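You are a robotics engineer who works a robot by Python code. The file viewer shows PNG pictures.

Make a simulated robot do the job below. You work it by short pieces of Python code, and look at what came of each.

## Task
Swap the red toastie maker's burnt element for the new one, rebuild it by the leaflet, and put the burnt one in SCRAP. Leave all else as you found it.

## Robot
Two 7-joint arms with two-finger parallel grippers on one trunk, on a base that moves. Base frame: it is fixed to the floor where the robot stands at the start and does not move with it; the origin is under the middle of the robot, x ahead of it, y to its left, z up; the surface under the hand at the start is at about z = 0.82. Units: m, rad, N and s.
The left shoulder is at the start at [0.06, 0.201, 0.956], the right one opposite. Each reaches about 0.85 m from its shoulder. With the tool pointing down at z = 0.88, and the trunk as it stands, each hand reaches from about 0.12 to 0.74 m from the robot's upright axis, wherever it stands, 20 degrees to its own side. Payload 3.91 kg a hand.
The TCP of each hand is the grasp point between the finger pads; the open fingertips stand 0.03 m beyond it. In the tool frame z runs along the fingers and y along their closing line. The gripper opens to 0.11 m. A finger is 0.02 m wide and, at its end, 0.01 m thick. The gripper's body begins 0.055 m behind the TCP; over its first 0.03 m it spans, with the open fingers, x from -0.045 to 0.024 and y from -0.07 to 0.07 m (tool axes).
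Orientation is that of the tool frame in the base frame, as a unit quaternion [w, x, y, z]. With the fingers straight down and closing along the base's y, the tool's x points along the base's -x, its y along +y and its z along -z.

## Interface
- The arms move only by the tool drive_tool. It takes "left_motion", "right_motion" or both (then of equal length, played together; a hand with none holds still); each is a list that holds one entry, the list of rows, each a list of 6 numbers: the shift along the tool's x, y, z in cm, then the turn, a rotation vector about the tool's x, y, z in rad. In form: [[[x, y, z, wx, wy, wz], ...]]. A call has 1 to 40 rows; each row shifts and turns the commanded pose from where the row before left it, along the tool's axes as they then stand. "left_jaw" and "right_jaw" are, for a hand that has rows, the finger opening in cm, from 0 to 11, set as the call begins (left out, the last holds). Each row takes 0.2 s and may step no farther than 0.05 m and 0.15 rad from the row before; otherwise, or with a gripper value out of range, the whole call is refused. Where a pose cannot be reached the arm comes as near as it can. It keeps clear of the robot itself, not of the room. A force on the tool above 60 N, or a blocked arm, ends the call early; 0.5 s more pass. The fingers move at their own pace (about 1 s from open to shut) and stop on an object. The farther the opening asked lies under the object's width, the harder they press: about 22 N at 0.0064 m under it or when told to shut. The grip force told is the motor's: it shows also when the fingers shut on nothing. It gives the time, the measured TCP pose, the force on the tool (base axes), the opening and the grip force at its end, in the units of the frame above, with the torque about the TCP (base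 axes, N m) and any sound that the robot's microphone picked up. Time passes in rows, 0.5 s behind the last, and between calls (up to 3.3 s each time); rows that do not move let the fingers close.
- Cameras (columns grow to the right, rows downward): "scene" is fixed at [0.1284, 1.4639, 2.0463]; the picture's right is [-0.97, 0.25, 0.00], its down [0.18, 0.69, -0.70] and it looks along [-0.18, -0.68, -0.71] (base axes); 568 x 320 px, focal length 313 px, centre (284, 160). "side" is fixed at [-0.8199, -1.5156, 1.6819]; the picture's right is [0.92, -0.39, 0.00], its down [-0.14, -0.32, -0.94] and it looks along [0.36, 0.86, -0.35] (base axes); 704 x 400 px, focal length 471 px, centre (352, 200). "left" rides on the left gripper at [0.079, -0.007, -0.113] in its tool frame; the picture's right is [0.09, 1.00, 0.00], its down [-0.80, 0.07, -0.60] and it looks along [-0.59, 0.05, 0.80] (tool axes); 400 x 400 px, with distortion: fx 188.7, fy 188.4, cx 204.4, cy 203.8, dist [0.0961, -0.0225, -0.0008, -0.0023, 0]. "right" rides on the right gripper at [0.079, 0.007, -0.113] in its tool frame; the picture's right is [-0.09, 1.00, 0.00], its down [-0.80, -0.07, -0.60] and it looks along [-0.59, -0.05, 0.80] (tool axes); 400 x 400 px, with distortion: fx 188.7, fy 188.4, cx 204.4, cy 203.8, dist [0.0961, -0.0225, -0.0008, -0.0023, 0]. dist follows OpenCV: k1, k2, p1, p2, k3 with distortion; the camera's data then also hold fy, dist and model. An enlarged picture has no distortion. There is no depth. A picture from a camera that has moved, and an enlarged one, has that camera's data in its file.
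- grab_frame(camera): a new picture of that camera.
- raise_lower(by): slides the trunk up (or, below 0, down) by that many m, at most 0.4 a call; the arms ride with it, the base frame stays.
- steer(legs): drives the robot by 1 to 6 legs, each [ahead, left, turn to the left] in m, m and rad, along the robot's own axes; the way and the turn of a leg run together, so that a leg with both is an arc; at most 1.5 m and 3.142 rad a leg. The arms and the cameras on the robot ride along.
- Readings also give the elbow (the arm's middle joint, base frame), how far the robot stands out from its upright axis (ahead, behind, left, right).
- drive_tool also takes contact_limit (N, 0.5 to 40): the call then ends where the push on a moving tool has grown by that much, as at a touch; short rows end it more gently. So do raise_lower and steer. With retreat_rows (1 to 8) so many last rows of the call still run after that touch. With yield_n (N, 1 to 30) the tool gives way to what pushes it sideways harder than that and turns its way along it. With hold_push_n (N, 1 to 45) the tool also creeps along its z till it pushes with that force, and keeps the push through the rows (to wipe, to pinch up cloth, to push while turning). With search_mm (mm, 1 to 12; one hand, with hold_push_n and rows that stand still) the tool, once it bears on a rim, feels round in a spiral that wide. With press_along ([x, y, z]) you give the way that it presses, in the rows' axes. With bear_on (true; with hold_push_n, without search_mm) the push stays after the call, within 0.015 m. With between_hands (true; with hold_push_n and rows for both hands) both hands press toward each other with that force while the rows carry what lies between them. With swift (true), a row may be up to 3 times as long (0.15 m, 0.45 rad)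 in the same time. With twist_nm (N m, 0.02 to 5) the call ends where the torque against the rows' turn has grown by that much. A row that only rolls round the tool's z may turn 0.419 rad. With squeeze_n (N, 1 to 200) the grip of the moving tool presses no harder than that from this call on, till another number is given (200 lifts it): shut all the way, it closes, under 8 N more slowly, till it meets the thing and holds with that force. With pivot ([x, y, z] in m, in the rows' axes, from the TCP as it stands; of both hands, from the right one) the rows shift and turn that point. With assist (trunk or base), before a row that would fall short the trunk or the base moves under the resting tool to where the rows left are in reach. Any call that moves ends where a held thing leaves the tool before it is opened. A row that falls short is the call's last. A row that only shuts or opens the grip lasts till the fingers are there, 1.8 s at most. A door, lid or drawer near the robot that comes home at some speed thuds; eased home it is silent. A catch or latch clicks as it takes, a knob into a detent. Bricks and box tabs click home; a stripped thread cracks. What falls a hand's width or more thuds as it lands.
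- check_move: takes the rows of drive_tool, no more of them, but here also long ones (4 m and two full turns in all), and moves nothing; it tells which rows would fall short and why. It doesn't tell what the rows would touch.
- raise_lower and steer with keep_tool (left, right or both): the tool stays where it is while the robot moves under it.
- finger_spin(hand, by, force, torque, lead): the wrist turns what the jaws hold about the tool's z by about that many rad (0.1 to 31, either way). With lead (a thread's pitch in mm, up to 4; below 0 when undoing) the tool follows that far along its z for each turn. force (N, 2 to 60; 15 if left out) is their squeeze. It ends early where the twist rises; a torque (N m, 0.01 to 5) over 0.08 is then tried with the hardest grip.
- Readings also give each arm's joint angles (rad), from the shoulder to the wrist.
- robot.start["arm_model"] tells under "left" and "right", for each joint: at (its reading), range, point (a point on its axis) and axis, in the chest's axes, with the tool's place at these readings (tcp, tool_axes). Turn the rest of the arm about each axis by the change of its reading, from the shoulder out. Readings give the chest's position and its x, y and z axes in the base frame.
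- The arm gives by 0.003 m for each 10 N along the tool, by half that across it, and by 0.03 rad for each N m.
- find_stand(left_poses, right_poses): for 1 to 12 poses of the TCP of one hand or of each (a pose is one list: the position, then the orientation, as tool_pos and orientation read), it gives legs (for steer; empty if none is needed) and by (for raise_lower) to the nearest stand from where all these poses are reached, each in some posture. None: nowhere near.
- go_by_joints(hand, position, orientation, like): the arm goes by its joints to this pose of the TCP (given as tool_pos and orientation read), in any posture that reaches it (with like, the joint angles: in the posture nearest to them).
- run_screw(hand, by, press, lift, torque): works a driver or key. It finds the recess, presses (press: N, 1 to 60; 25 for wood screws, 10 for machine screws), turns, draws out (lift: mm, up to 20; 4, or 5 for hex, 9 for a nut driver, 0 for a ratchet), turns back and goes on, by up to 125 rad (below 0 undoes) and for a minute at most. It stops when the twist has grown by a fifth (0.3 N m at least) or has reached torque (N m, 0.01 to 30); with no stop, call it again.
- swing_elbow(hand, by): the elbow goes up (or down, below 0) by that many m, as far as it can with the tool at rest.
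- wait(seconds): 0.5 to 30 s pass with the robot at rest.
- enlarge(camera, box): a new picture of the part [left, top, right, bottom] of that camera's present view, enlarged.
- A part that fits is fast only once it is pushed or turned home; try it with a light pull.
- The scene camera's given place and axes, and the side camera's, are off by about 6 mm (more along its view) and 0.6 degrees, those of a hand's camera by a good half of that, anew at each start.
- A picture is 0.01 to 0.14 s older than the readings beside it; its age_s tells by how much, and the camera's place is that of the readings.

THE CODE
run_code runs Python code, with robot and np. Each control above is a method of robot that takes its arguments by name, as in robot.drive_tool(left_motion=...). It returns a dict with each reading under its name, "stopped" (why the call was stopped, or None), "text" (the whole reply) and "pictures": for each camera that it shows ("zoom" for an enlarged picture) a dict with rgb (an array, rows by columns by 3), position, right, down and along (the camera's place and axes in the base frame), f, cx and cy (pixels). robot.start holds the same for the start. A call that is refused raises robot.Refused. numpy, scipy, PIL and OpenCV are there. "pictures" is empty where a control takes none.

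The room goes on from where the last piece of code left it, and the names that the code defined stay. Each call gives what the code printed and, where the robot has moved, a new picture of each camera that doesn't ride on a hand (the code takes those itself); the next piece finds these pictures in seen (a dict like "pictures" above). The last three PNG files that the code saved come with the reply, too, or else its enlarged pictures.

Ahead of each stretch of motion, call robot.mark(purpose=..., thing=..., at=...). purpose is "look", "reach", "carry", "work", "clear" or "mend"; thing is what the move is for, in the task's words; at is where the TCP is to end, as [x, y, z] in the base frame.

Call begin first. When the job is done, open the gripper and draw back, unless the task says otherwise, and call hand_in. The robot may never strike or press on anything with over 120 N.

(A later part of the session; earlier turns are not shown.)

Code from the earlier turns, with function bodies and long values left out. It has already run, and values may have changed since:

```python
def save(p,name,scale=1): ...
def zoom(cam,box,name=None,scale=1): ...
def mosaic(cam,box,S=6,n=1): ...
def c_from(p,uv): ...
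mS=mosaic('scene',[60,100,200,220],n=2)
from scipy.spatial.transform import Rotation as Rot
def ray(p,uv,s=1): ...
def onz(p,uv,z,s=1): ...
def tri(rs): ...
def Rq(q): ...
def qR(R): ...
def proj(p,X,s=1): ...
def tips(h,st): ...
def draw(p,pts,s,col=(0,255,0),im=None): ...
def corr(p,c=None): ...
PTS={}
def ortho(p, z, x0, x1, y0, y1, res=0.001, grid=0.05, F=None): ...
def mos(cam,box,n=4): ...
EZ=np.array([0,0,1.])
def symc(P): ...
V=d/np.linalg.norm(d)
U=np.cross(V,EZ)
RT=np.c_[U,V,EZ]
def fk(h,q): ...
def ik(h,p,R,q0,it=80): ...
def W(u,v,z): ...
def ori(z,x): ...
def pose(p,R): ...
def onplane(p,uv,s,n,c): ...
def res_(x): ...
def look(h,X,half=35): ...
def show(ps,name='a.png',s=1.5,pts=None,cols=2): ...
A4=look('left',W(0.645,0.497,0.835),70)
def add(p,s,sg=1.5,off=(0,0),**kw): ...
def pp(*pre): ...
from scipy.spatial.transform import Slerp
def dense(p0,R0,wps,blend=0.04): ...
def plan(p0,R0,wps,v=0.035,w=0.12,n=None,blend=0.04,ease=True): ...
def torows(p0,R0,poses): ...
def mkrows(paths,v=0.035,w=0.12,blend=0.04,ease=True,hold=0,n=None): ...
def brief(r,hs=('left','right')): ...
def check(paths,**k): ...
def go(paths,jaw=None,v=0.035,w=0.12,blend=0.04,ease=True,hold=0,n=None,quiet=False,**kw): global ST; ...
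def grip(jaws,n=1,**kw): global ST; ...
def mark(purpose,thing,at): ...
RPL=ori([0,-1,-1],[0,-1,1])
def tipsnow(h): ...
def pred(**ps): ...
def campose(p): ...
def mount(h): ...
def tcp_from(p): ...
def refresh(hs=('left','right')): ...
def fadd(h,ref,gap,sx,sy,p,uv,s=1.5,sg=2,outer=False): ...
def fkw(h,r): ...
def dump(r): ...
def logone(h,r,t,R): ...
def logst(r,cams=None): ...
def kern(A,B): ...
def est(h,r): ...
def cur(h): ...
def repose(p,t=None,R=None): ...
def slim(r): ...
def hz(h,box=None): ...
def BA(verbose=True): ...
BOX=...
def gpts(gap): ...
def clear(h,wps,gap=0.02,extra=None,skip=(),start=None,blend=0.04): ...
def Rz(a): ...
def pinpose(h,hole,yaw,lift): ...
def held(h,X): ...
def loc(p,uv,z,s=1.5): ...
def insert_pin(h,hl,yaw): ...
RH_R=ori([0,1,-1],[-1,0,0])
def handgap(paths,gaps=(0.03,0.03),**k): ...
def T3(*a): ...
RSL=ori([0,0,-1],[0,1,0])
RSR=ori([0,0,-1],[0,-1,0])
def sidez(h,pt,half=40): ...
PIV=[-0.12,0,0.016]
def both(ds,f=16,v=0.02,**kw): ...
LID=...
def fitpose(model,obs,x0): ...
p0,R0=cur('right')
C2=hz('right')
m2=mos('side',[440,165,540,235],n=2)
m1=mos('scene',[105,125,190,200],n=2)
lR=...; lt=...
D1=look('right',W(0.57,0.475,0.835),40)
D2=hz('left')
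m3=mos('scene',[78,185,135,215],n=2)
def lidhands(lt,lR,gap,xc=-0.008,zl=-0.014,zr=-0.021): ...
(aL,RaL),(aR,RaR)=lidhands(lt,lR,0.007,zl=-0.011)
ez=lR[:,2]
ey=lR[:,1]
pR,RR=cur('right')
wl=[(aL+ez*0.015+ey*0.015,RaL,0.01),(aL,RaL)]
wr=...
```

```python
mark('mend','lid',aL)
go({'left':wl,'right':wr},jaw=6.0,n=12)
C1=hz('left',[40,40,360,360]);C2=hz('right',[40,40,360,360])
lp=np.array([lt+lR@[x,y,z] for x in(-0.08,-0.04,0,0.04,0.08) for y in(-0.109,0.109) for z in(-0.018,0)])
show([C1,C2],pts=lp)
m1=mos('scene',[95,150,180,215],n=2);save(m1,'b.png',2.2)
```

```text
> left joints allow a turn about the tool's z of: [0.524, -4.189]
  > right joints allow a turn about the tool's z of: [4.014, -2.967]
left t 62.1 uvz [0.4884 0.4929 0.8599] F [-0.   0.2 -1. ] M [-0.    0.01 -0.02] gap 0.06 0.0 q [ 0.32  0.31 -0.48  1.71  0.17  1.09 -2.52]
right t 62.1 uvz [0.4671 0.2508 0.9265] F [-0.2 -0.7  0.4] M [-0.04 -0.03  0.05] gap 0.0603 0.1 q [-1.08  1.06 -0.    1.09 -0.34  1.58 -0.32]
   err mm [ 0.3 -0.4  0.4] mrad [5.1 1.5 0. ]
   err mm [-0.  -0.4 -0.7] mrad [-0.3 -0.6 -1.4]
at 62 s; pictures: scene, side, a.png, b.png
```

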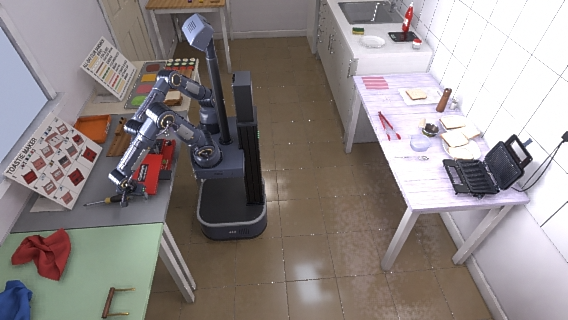

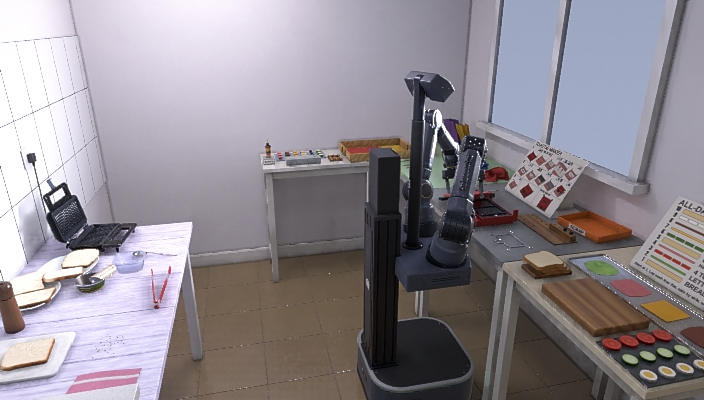

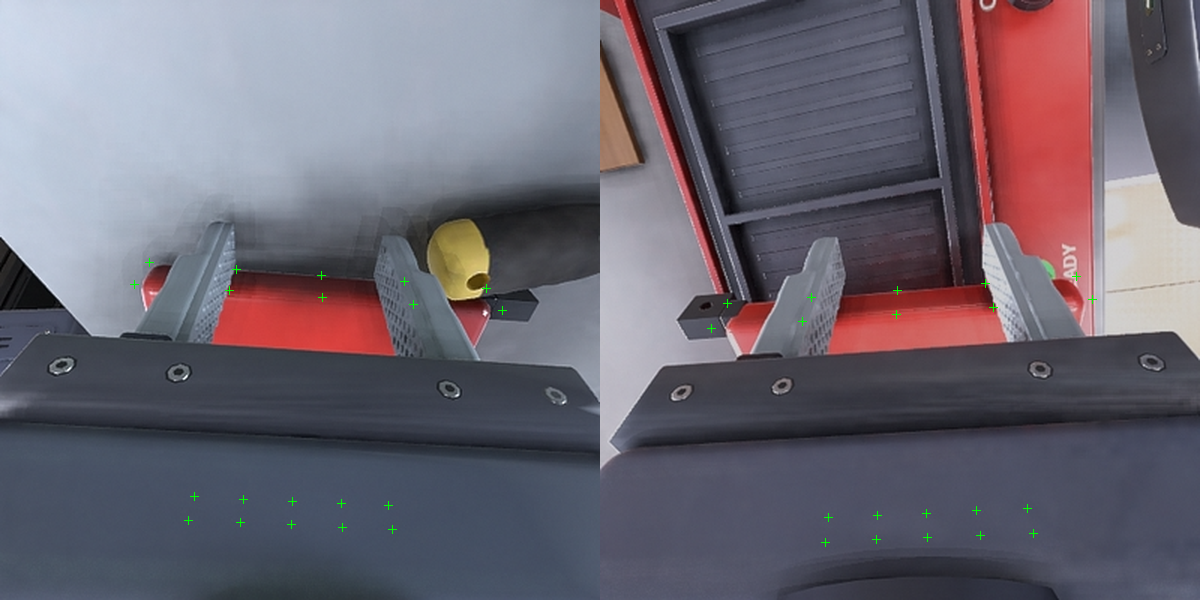

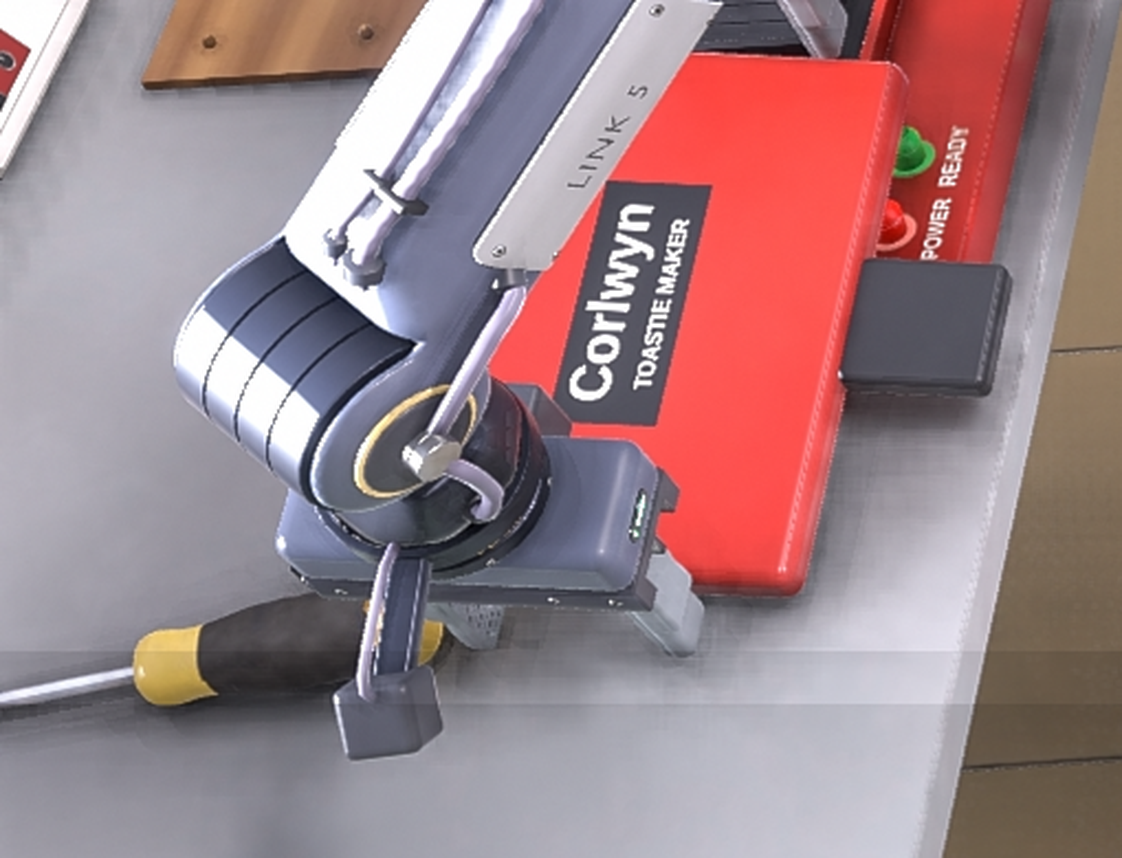

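```python
(aL,RaL),(aR,RaR)=lidhands(lt,lR,0.0,zl=-0.0148)
go({'left':[(aL,RaL)],'right':[(aR,RaR)]},v=0.004,contact_limit=4)
ST=robot.drive_tool(left_motion=[[[0.]*6]*7],right_motion=[[[0.]*6]*7],hold_push_n=30,between_hands=True,pivot=PIV);brief(ST)
C1=hz('left',[80,100,360,300]);C2=hz('right',[40,100,320,300]);show([C1,C2],pts=lp)
for h in('left','right'): print(h,(cur(h)[0]-lt)@lR,np.array(ST[h+'_mean force'])@lR)
```

```text
> left joints allow a turn about the tool's z of: [0.524, -4.189]
  > right joints allow a turn about the tool's z of: [4.014, -2.967]
left t 63.3 uvz [0.4879 0.4852 0.8583] F [ 0.2  3.8 -1.7] M [ 0.06 -0.02  0.06] gap 0.06 0.1 q [ 0.32  0.3  -0.48  1.74  0.17  1.08 -2.52]
right t 63.3 uvz [0.4672 0.2579 0.9254] F [-0.7 -0.9 -0.5] M [-0.01  0.03  0.03] gap 0.0602 0.1 q [-1.08  1.08 -0.    1.05 -0.34  1.59 -0.32]
   err mm [-0.8 -0.2  0.4] mrad [-2.3 -5.4  1.9]
   err mm [0.2 0.2 1.5] mrad [ 1.1 -0.3 -2.5]
  > left_mean force: [6.92, 22.38, -8.3]
  > right_mean force: [-9.05, -22.43, 10.98]
  > left joints allow a turn about the tool's z of: [0.524, -4.538]
  > right joints allow a turn about the tool's z of: [3.84, -2.967]
left t 64.9 uvz [0.4874 0.485  0.8586] F [ 2.6 27.1 -9.3] M [ 0.49 -0.05 -0.03] gap 0.06 0.1 q [ 0.3   0.29 -0.48  1.75  0.15  1.05 -2.49]
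right t 64.9 uvz [0.4673 0.2591 0.9262] F [ -6.4 -28.7  13.9] M [-0.27  0.04  0.22] gap 0.0603 0.8 q [-1.09  1.1  -0.    1.02 -0.35  1.62 -0.33]
left [-0.009   0.1187  0.016 ] [ 0.513  24.8345 -0.7892]
right [-0.0075 -0.1184  0.0108] [ -2.3509 -26.2508   3.3069]
at 65 s; pictures: scene, side, a.png
```

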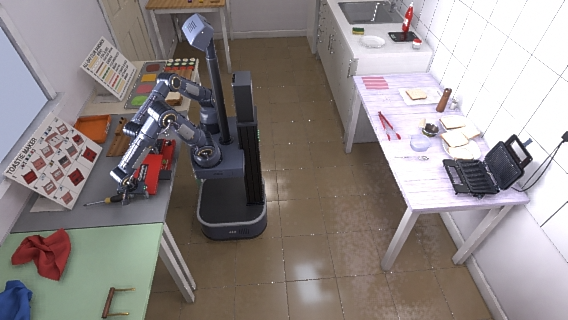

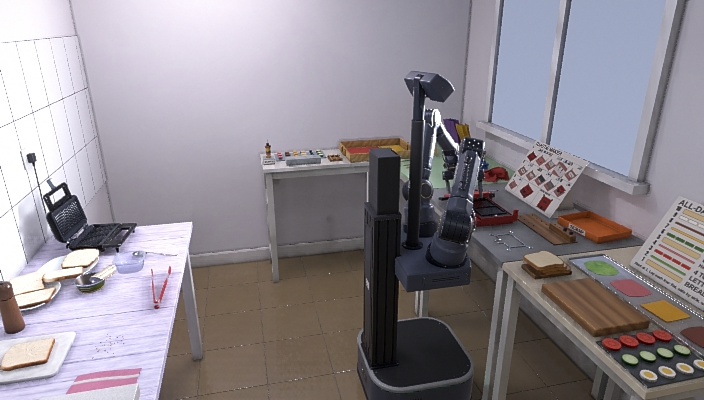

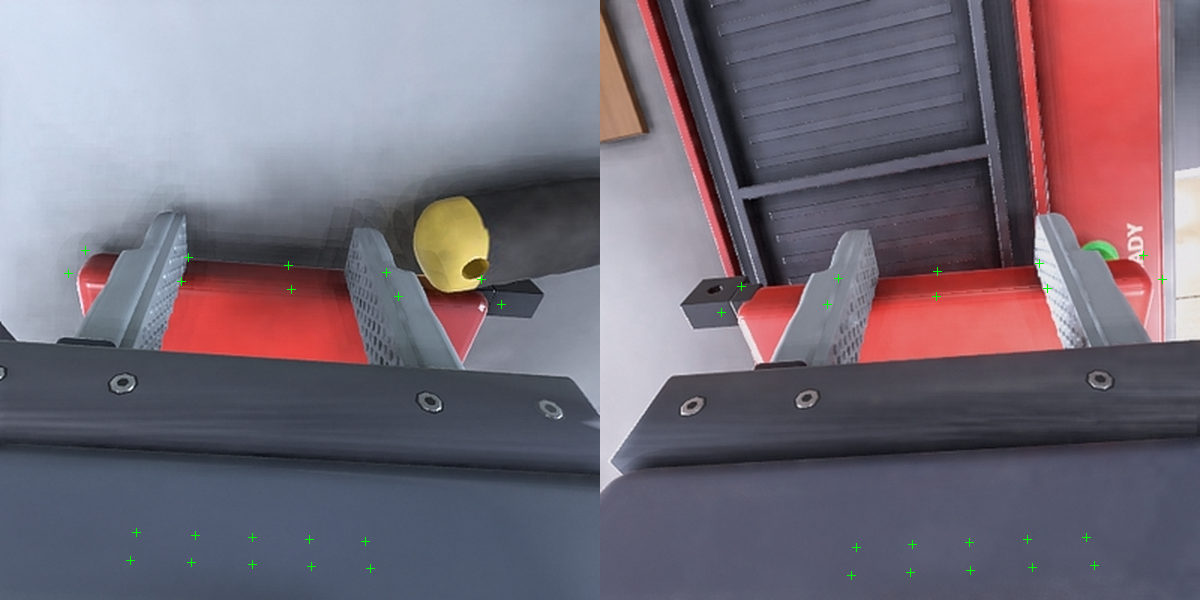

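```python
def lidmove(l0,wps,f=30,v=0.008,w=0.03,hold=0,blend=0.02,**kw):
    global ST
    poses=plan(l0[0],l0[1],wps,v,w,blend=blend);rows={}
    for h in('left','right'):
        p,R=cur(h);a=(p-l0[0])@l0[1];B=l0[1].T@R
        rows[h]=torows(p,R,[(q+S@a,S@B) for q,S in poses])+[[0.]*6]*hold
    print(len(rows['left']),'rows')
    ST=robot.drive_tool(left_motion=[rows['left']],right_motion=[rows['right']],hold_push_n=f,between_hands=True,**kw);brief(ST)
    return poses[-1]
mark('carry','lid',W(0.445,0.61,0.865))
l1=lidmove((lt,lR),[(W(0.478,0.366,0.927),RT)],v=0.004,w=0.028,hold=1)
m1=mos('scene',[95,140,180,215],n=2);save(m1,'b.png',2.2)
C1=hz('left',[80,100,360,300]);C2=hz('right',[40,100,320,300])
lp=np.array([l1[0]+l1[1]@[x,y,z] for x in(-0.08,-0.04,0,0.04,0.08) for y in(-0.109,0.109) for z in(-0.018,0)]);show([C1,C2],pts=lp)
```

```text
15 rows
  > left joints allow a turn about the tool's z of: [1.047, -4.887]
  > right joints allow a turn about the tool's z of: [4.189, -2.967]
left t 68.3 uvz [0.4696 0.4849 0.9448] F [ 1.3 29.5 -3.1] M [0.83 0.05 0.1 ] gap 0.0597 0.5 q [ 0.04  0.02 -0.44  1.8  -0.36  1.15 -1.92]
right t 68.3 uvz [0.4728 0.248  0.9286] F [ -1.1 -29.3  -4.2] M [-0.32 -0.08  0.43] gap 0.0605 0.6 q [-0.95  0.9   0.09  1.28 -0.28  1.3  -0.44]
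at 68 s; pictures: scene, side, b.png, a.png
```

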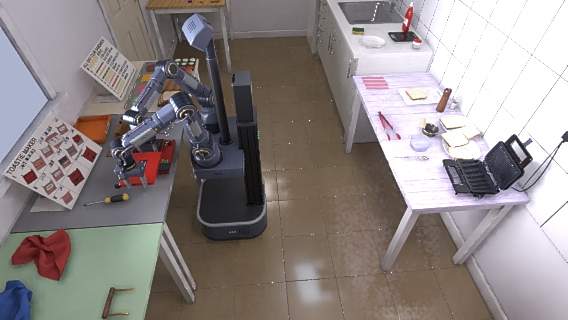

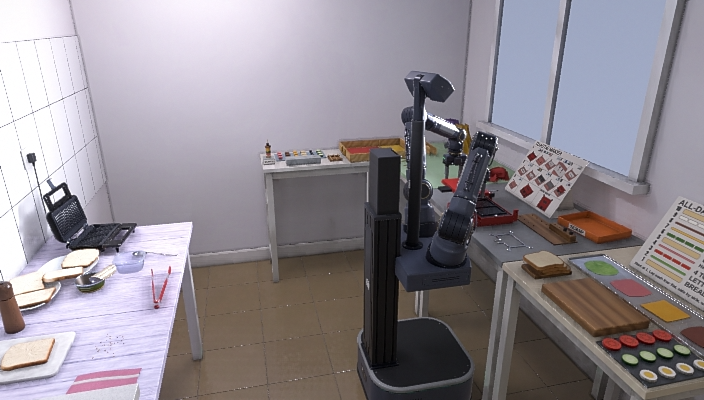

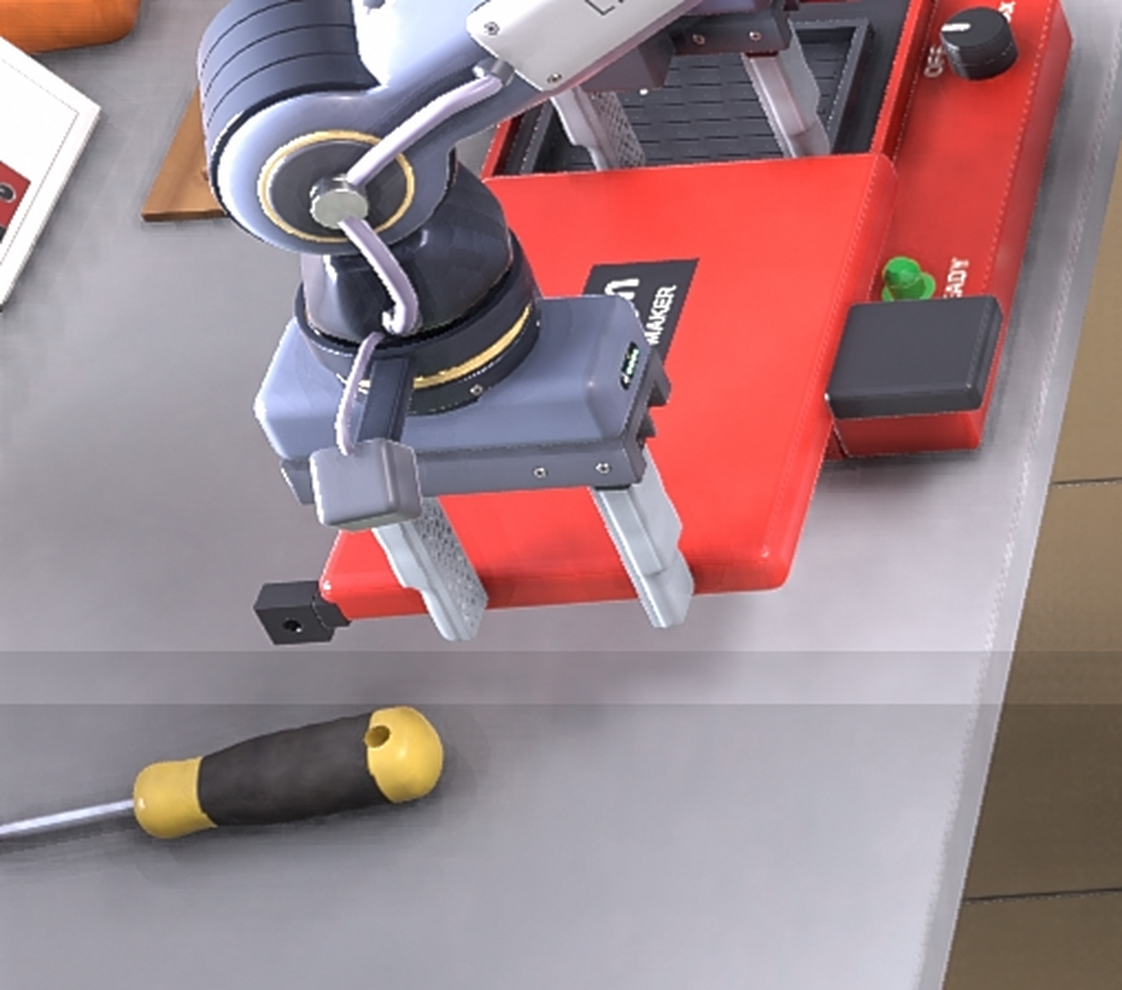

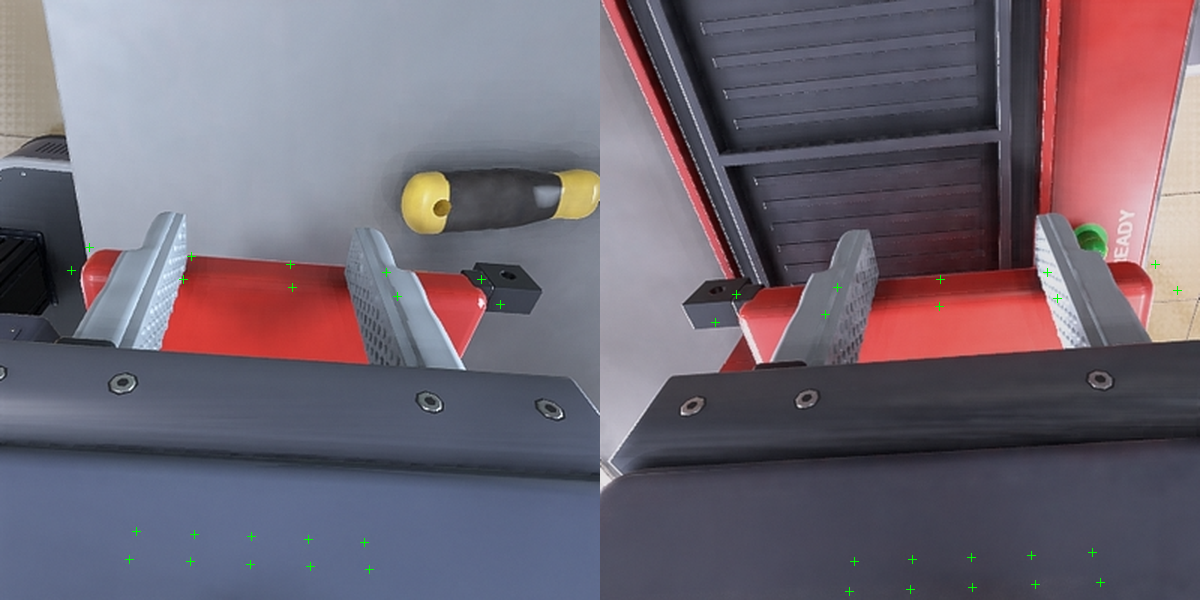

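```python
def lidpose_from_hands(offL,offR):
    (pL,RL),(pR,RR)=cur('left'),cur('right')
    ey=pL-pR;ex=RL[:,1]*1.0-RR[:,1]*1.0
    if ex@U<0: ex=-ex
    rot,_=Rot.align_vectors([ey/np.linalg.norm(ey),ex/np.linalg.norm(ex)],[(offL-offR)/np.linalg.norm(offL-offR),[1,0,0]],weights=[10,1])
    R=rot.as_matrix();return (pL+pR)/2-R@(offL+offR)/2,R
offL=np.array([-0.009,0.1187,0.0155]);offR=np.array([-0.0065,-0.1184,0.0095])
l1=lidpose_from_hands(offL,offR);print(l1[0]@RT,np.degrees(Rot.from_matrix(RT.T@l1[1]).as_rotvec()))
fitpose(LID,[('knHoleL',m1,(292,626),2.2,2),('knOBL',m1,(254,607),2.2,3),('labFR',m1,(699,259),2.2,2),('labBR',m1,(593,266),2.2,2),('knHoleL',C1,(507,275),1.5,2),('knOBL',C1,(542,290),1.5,2),('knHoleR',C2,(116,290),1.5,2),('knOBR',C2,(82,305),1.5,2),('hFL',m1,(975,395),2.2,6)],[0.478,0.366,0.925,0,0,0])
print('driver end',onplane(m1,(442,752),2.2,EZ,0.838)@RT)
l2=lidmove(l1,[(W(0.451,0.4915,0.918),RT,0.025),(W(0.451,0.4915,0.864),RT)],v=0.008)
l2=lidpose_from_hands(offL,offR);print(l2[0]@RT,np.degrees(Rot.from_matrix(RT.T@l2[1]).as_rotvec()))
m1=mos('scene',[95,160,180,235],n=2);save(m1,'b.png',2.2)
C1=hz('left',[80,100,360,300]);C2=hz('right',[40,100,320,300]);show([C1,C2],pts=False)
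```

```text
[0.4781 0.3671 0.925 ] [ 2.1493 -0.0778  0.2739]
pose [0.4795 0.3677 0.9229] deg [ 1.4914  0.1718 -0.1124] res [ 1.4  0.4  0.1  0.7  1.2  0.   0.3 -0.4  1.  -0.4  1.6  0.1  0.5 -0.5 -1.2 -0.2 -0.1 -0.7]
driver end [0.542  0.4821 0.838 ]
24 rows
  > left joints allow a turn about the tool's z of: [0.524, -4.014]
  > right joints allow a turn about the tool's z of: [3.665, -2.793]
left t 73.6 uvz [0.4423 0.6108 0.8759] F [ 2.2 30.5 -3.9] M [ 0.59 -0.01  0.12] gap 0.0597 0.3 q [ 0.39  0.28 -0.58  1.61 -0.06  1.01 -2.47]
right t 73.6 uvz [0.4455 0.3728 0.8765] F [ -2.1 -30.2  -2. ] M [-0.34  0.05  0.47] gap 0.0605 0.1 q [-1.1   1.31  0.1   0.76 -0.26  1.46 -0.36]
[0.4516 0.4918 0.8646] [-1.8814  0.1939  0.0664]
at 74 s; pictures: scene, side, b.png, a.png
```

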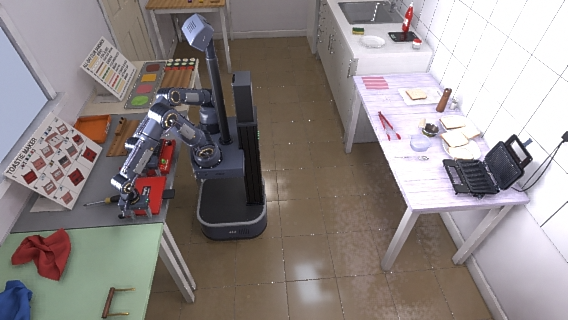

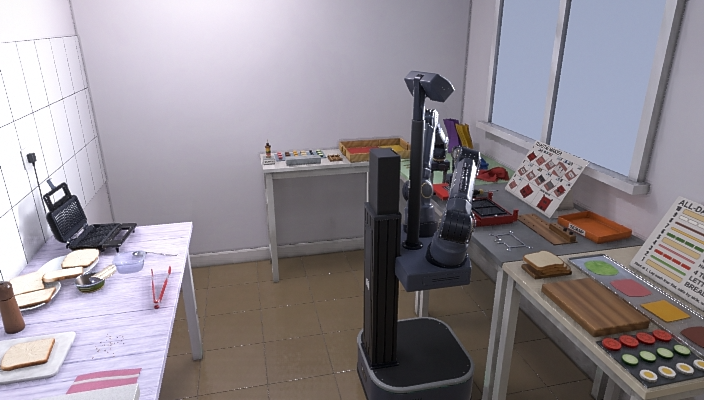

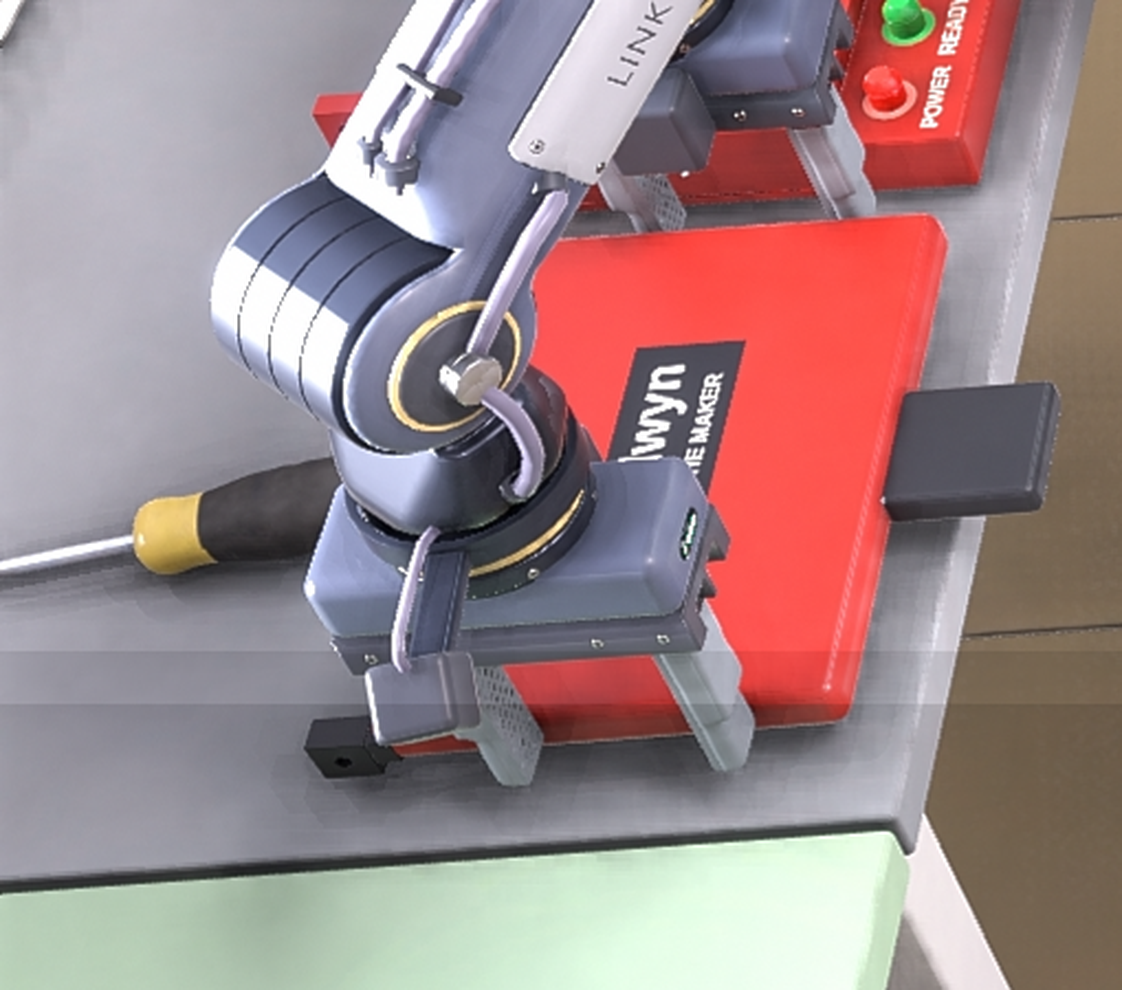

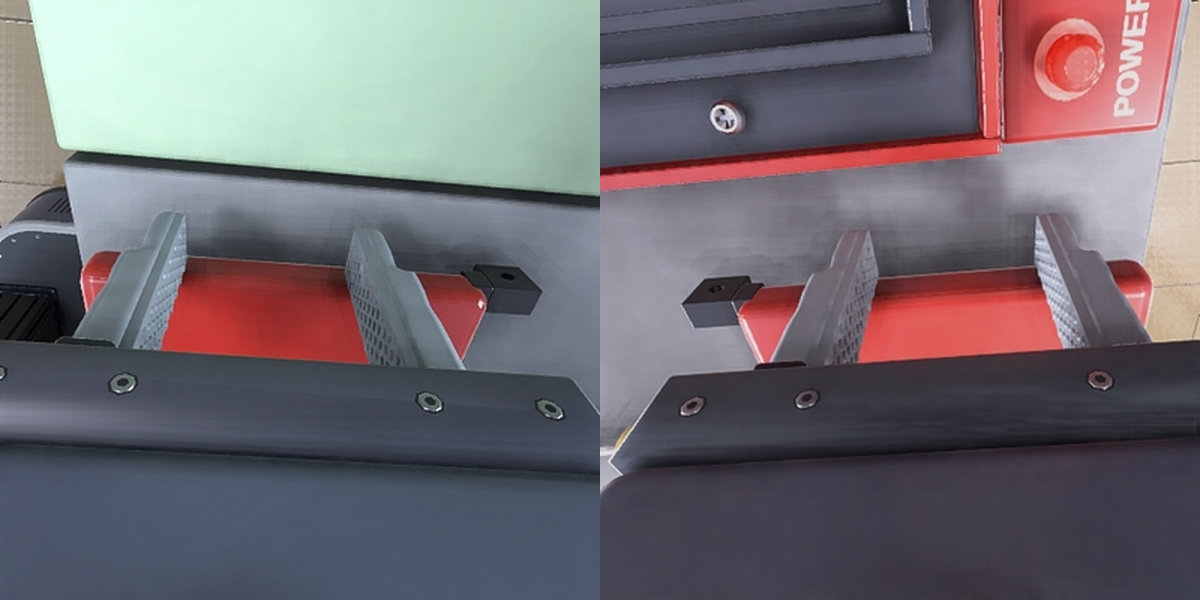

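```python
pL,pR=cur('left')[0],cur('right')[0]
go({'left':[(pL-EZ*0.0062,None)],'right':[(pR-EZ*0.0145,None)]},v=0.004,hold=3,hold_push_n=20,between_hands=True)
l2=lidpose_from_hands(offL,offR);print(l2[0]@RT,np.degrees(Rot.from_matrix(RT.T@l2[1]).as_rotvec()))
S1=look('right',W(0.511,0.32,0.863),33);show([S1],pts=False)
```

```text
> left_mean force: [3.39, 18.57, 0.71]
  > right_mean force: [-5.31, -19.91, 0.16]
  > left joints allow a turn about the tool's z of: [0.524, -4.014]
  > right joints allow a turn about the tool's z of: [3.665, -2.793]
left t 75.6 uvz [0.4421 0.6094 0.8706] F [-0.  20.3 -0.8] M [ 0.62 -0.03  0.06] gap 0.06 0.0 q [ 0.4   0.29 -0.58  1.61 -0.05  1.   -2.49]
right t 75.6 uvz [0.4449 0.3733 0.8647] F [ -1.6 -21.2   0.1] M [-0.21 -0.11  0.24] gap 0.0605 0.4 q [-1.09  1.31  0.1   0.8  -0.26  1.4  -0.35]
   err mm [ 0.2 -0.3  1.3] mrad 
   err mm [-0.1 -1.2  1.6] mrad 
[0.4518 0.4914 0.8557] [ 0.0588 -0.0005 -0.0222]
at 76 s; pictures: scene, side, a.png
```

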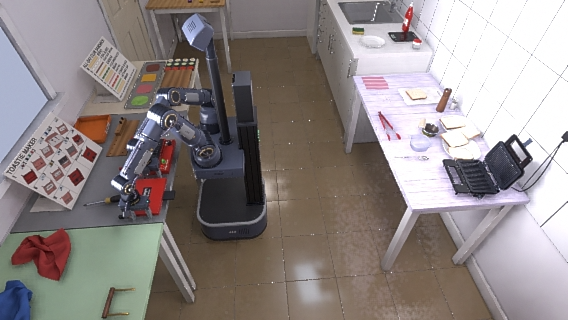

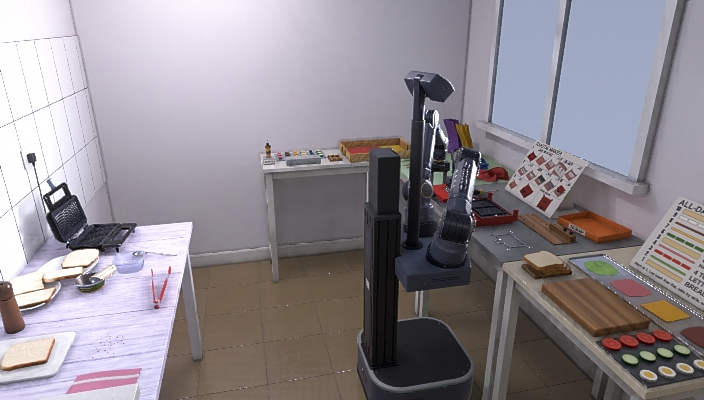

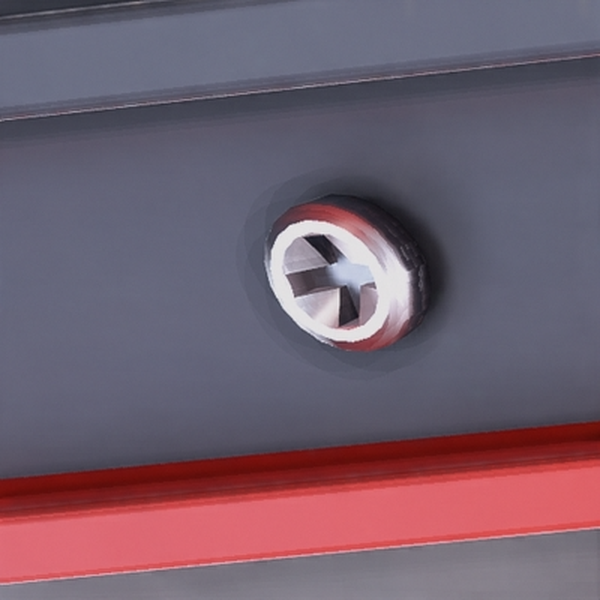

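```python
LIDREST=l2
pL,pR=cur('left')[0],cur('right')[0]
mark('clear','lid',pL+V*0.01+EZ*0.12)
go({'left':[(pL+V*0.011,None)],'right':[(pR-V*0.011,None)]},v=0.006)
ST=robot.raise_lower(by=0.12);brief(ST);print(ST['chest position'])
m1=mos('scene',[75,150,180,235],n=2);save(m1,'b.png',1.8)
C1=hz('left');C2=hz('right');show([C1,C2],pts=False)
```

```text
> left joints allow a turn about the tool's z of: [0.524, -3.84]
  > right joints allow a turn about the tool's z of: [3.665, -2.793]
left t 76.7 uvz [0.4434 0.6129 0.8686] F [ 0.4 -1.  -0.4] M [ 0.01  0.   -0.03] gap 0.06 0.0 q [ 0.44  0.32 -0.57  1.58 -0.01  1.04 -2.52]
right t 76.7 uvz [0.4448 0.3686 0.8656] F [ 0.6  0.5 -0.4] M [-0.05 -0.01  0.  ] gap 0.0605 0.0 q [-1.09  1.28  0.1   0.86 -0.26  1.36 -0.34]
   err mm [ 0.3 -8.3 -2.7] mrad 
   err mm [-1.1  7.   1.4] mrad 
left t 78.8 uvz [0.4433 0.6136 0.9888] F [-0.1  0.1  0.6] M [ 0.02 -0.02 -0.01] gap 0.06 0.0 q [ 0.44  0.32 -0.57  1.58 -0.01  1.04 -2.52]
right t 78.8 uvz [0.4449 0.3686 0.9852] F [0.4 0.1 0.5] M [-0.02 -0.01 -0.03] gap 0.0605 0.1 q [-1.09  1.28  0.1   0.86 -0.26  1.36 -0.34]
[0.1398, 0.0328, 1.0761]
at 79 s; pictures: scene, side, b.png, a.png
```

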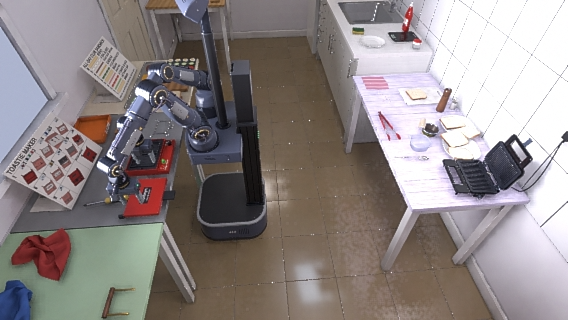

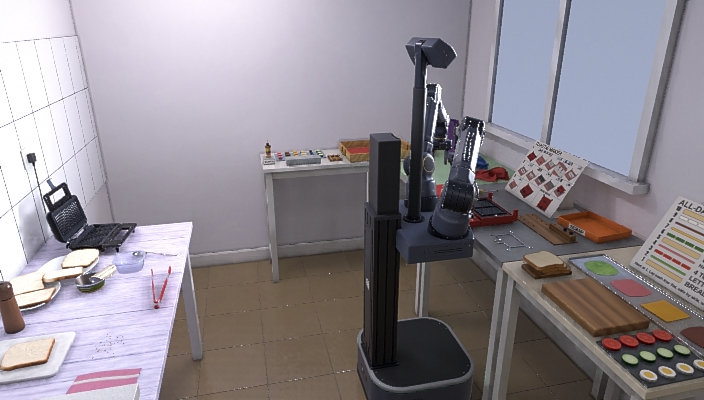

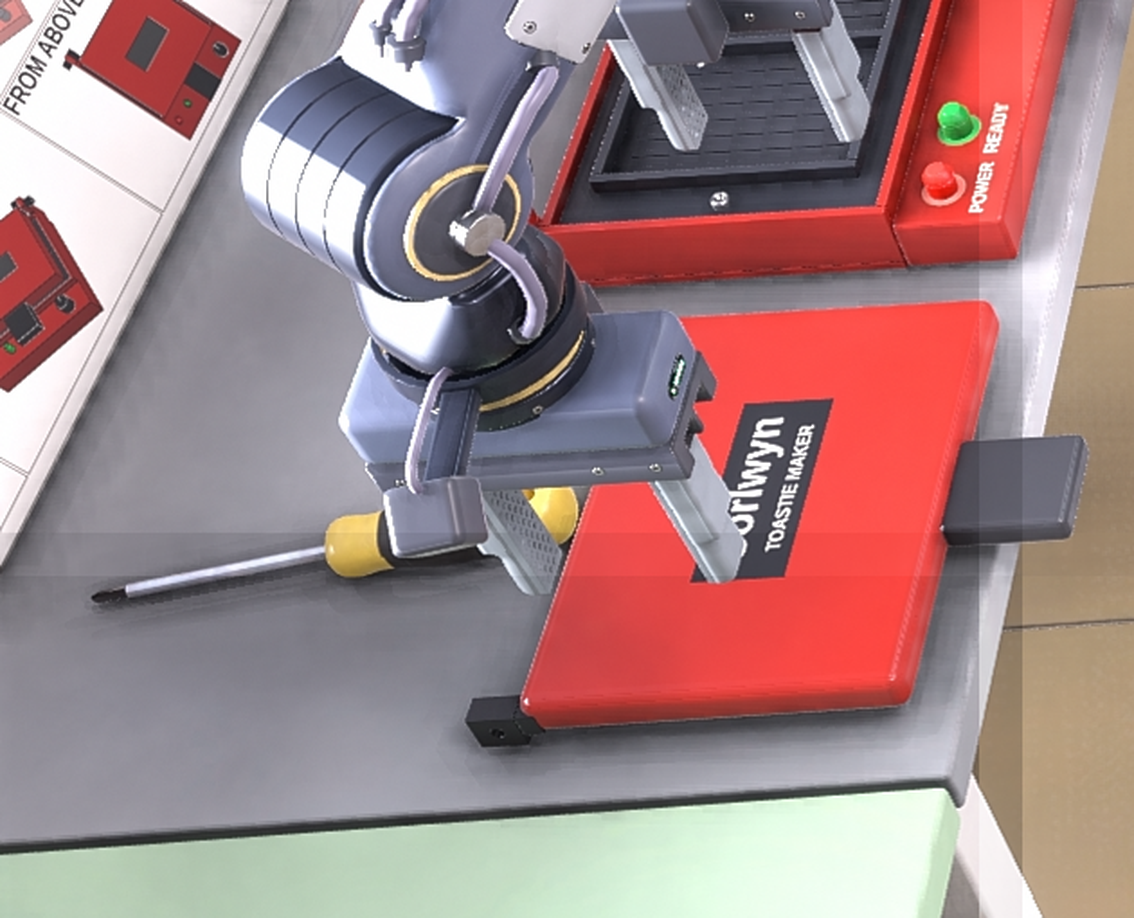

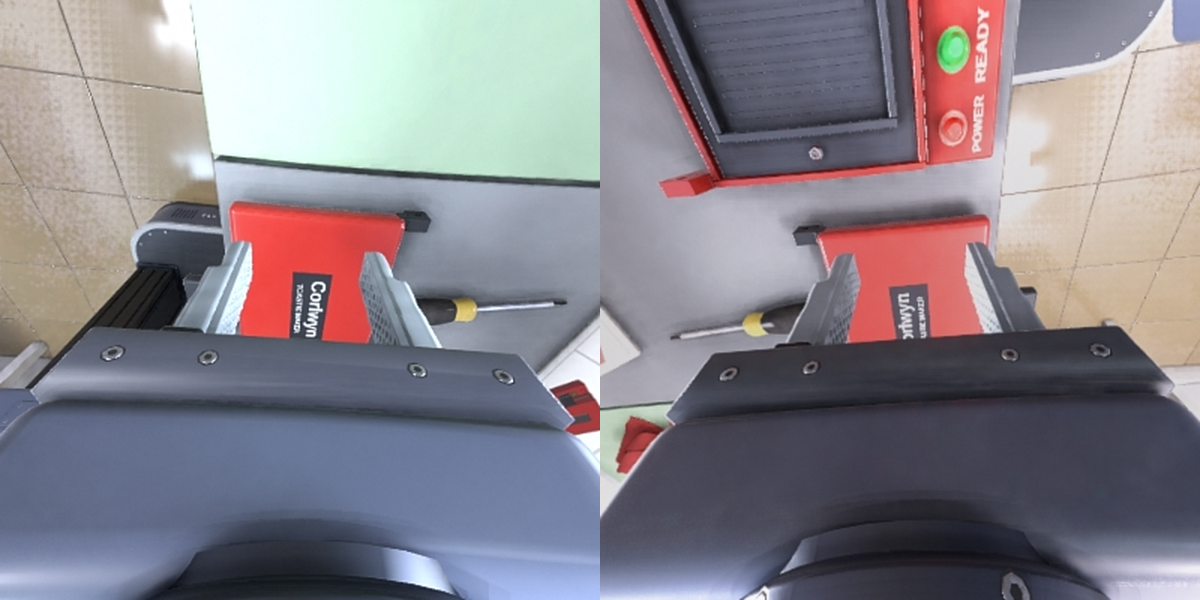

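```python
D1=look('left',W(0.69,0.50,0.83),45);D2=look('right',W(0.69,0.50,0.83),45)
S2=look('right',W(0.511,0.32,0.863),33);S3=look('right',PTS['postOFL']-0.004*U,33)
show([D1,D2,S2,S3],pts=False)
```

```text
at 79 s; pictures: a.png
```

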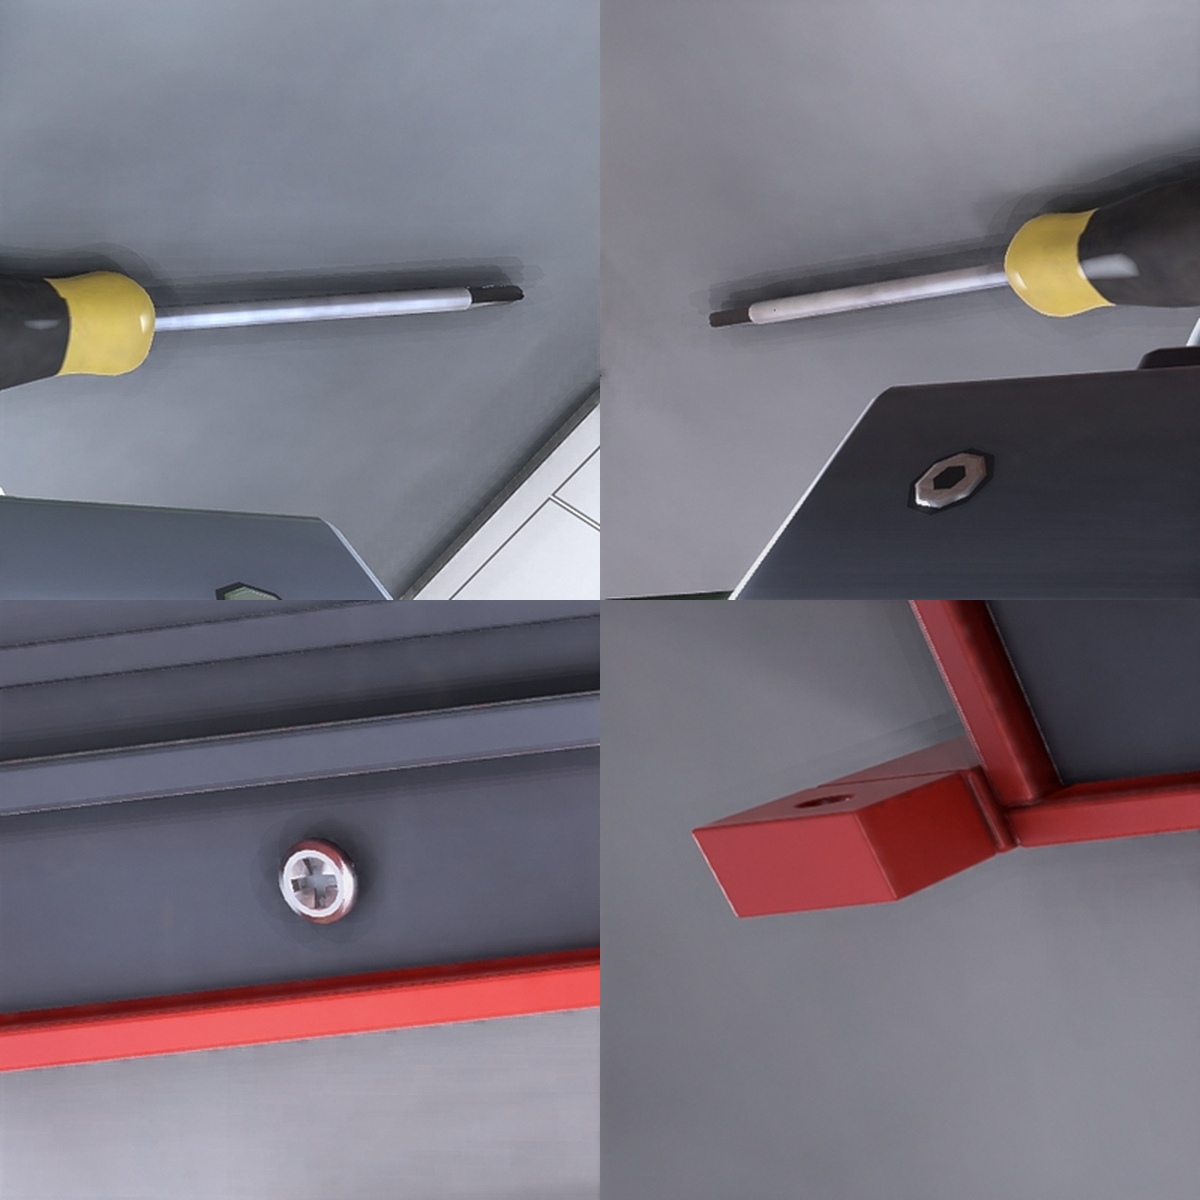

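```python
tp,e=T3((D1,(522,292),1.5),(D2,(111,321),1.5),(m1,(91,598),1.8));print('tip',tp,e)
s1,e=T3((D1,(469,297),1.5),(D2,(151,314),1.5),(m1,(127,592),1.8));print('shaft end',s1,e)
s0,e=T3((D1,(150,319),1.5),(D2,(412,275),1.5),(m1,(328,553),1.8));print('shaft start',s0,e)
print('screw',T3((S1,(325,281),1.5),(S2,(314,283),1.5),(m1,(718,199),1.8)))
for uv in[(91,229),(137,317),(295,300),(259,212)]: print('post',loc(S3,uv,0.8875)@RT)
a=s1-s0;a/=np.linalg.norm(a);print(a,np.degrees(np.arctan2(a[1],a[0])),np.degrees(np.arcsin(a[2])))
rear=s0+a*((0.542-s0[0])/a[0]);print('rear',rear,np.linalg.norm(rear-tp))
```

```text
tip [0.7485 0.5057 0.8259] [np.float64(0.8), np.float64(0.3), np.float64(0.8)]
shaft end [0.7343 0.5037 0.8267] [np.float64(0.9), np.float64(0.2), np.float64(1.0)]
shaft start [0.6501 0.4929 0.8323] [np.float64(0.9), np.float64(1.3), np.float64(1.6)]
screw (array([0.5097, 0.3192, 0.862 ]), [np.float64(0.4), np.float64(0.6), np.float64(0.9)])
post [0.6102 0.3263 0.8875]
post [0.6104 0.3361 0.8875]
post [0.591  0.3361 0.8875]
post [0.5903 0.3264 0.8875]
[ 0.9897  0.1269 -0.0657] 7.3047950817842064 -3.769855244145531
rear [0.542  0.479  0.8395] 0.20864939030889895
at 79 s; pictures: none, as the robot has not moved
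```

```python
DRV0=dict(tip=tp.copy(),a=a.copy(),rear=rear.copy())
G=rear+0.062*a
zt=np.array([0,0,-1.]);zt-=a*(zt@a);RD=ori(zt,-a)
drvG=RT@G-0.0185*RD[:,2]
HL=W(0.52,0.27,1.07);aH=W(0,1,-1)/np.sqrt(2)
Gh=HL+0.0185*RPL[:,2];HR=Gh-(0.062-0.035)*aH;HRw=HR-0.10*aH
wl=[(drvG-0.07*RD[:,2],RD,0.03),(drvG-0.04*RD[:,2],RD)];wr=[(HRw,RH_R)]
BOX['lid']=([0.316,0.381,0.82],[0.532,0.602,0.856]);BOX.pop('driver')
clear('left',wl,0.06);clear('right',wr,0.06);handgap({'left':wl,'right':wr},(0.06,0.06))
check({'left':wl+[(drvG,RD),(drvG+EZ*0.1,RD),(HL,RPL)]},v=0.045,w=0.14);check({'right':wr+[(HR,RH_R)]})
check({'left':wl,'right':wr})
```

```text
left clear mm {}
right clear mm {}
hand gap mm [124, 133, 142, 139, 141, 147, 157, 165, 170, 178, 187, 197, 205, 208, 213, 220, 227, 231]
{'left': 29}
left hand would fall short: row 26, 27, 28, 29 (row 26: the arm would meet the other arm; short by 0.007 m and 0.035 rad; the last pose is in reach with the trunk moved by -0.15 m; with assist the robot looks for a place from which the rows are in reach)
{'right': 19}
every row is in reach
{'left': 18, 'right': 18}
every row is in reach
at 79 s; pictures: scene, side
```

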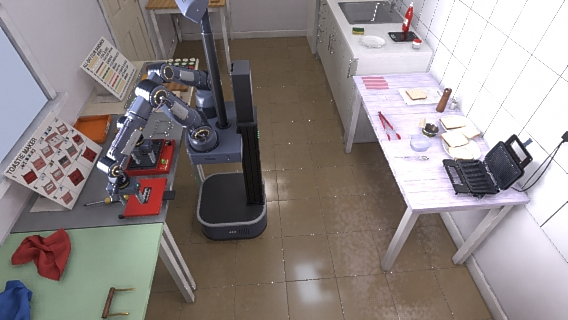

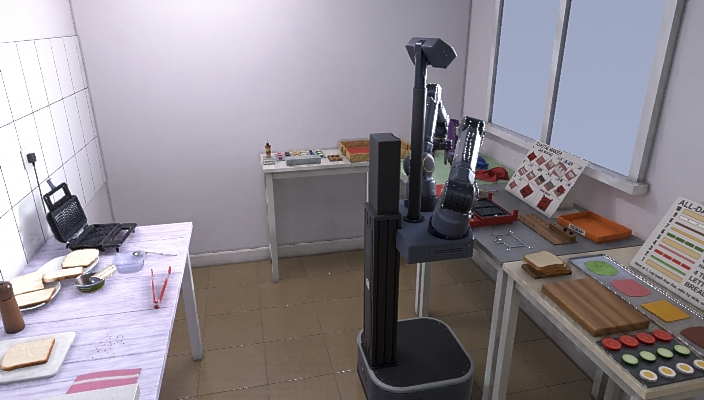

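```python
def chk2(L,R):
    print(robot.check_move(left_motion=[torows(*cur('left'),L)],right_motion=[torows(*cur('right'),R)])['text'])
for gl in(0.062,0.075,0.09):
    HR_=Gh-(gl-0.035)*aH
    print(gl,end=' ');chk2([(drvG+EZ*0.1,RD),(HL,RPL),(HL,RPL),(HL,RPL)],[(HRw,RH_R),(HRw,RH_R),(HR_-0.03*aH,RH_R),(HR_,RH_R)])
```

```text
0.062 every row is in reach
0.075 every row is in reach
0.09 every row is in reach
at 79 s; pictures: scene, side
```

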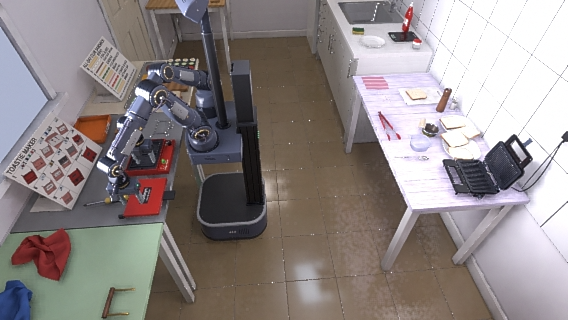

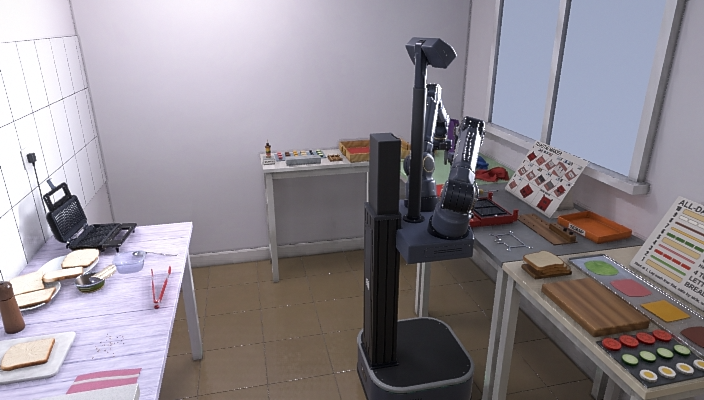

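```python
mark('reach','screwdriver',drvG)
go({'left':wl,'right':wr},jaw=5.6)
D3=hz('left',[90,20,330,260]);R1=look('right',W(0.51,0.215,0.865),110)
ax=np.array([RT@(rear+a*t) for t in np.arange(0,0.21,0.02)])
show([D3,R1],pts=ax)
```

```text
> left joints allow a turn about the tool's z of: [2.967, -2.618]
  > right joints allow a turn about the tool's z of: [2.967, -4.538]
left t 82.7 uvz [0.6068 0.4863 0.8969] F [-0.7  0.5 -0.3] M [ 0.02 -0.02  0.02] gap 0.0559 0.1 q [-0.03  0.81 -0.81  1.45  0.29  0.94 -0.58]
right t 82.7 uvz [0.5205 0.1682 1.1496] F [-0.1 -0.5  0.6] M [-0.04 -0.01 -0.03] gap 0.0563 0.1 q [-0.57  0.42  0.07  1.7   0.45  0.81  0.35]
   err mm [-0.1  0.3  2.8] mrad [-3.8 -4.8 -3.7]
   err mm [-0.9  1.4  3.3] mrad [ 0.7 -0.8 -3.1]
at 83 s; pictures: scene, side, a.png
```

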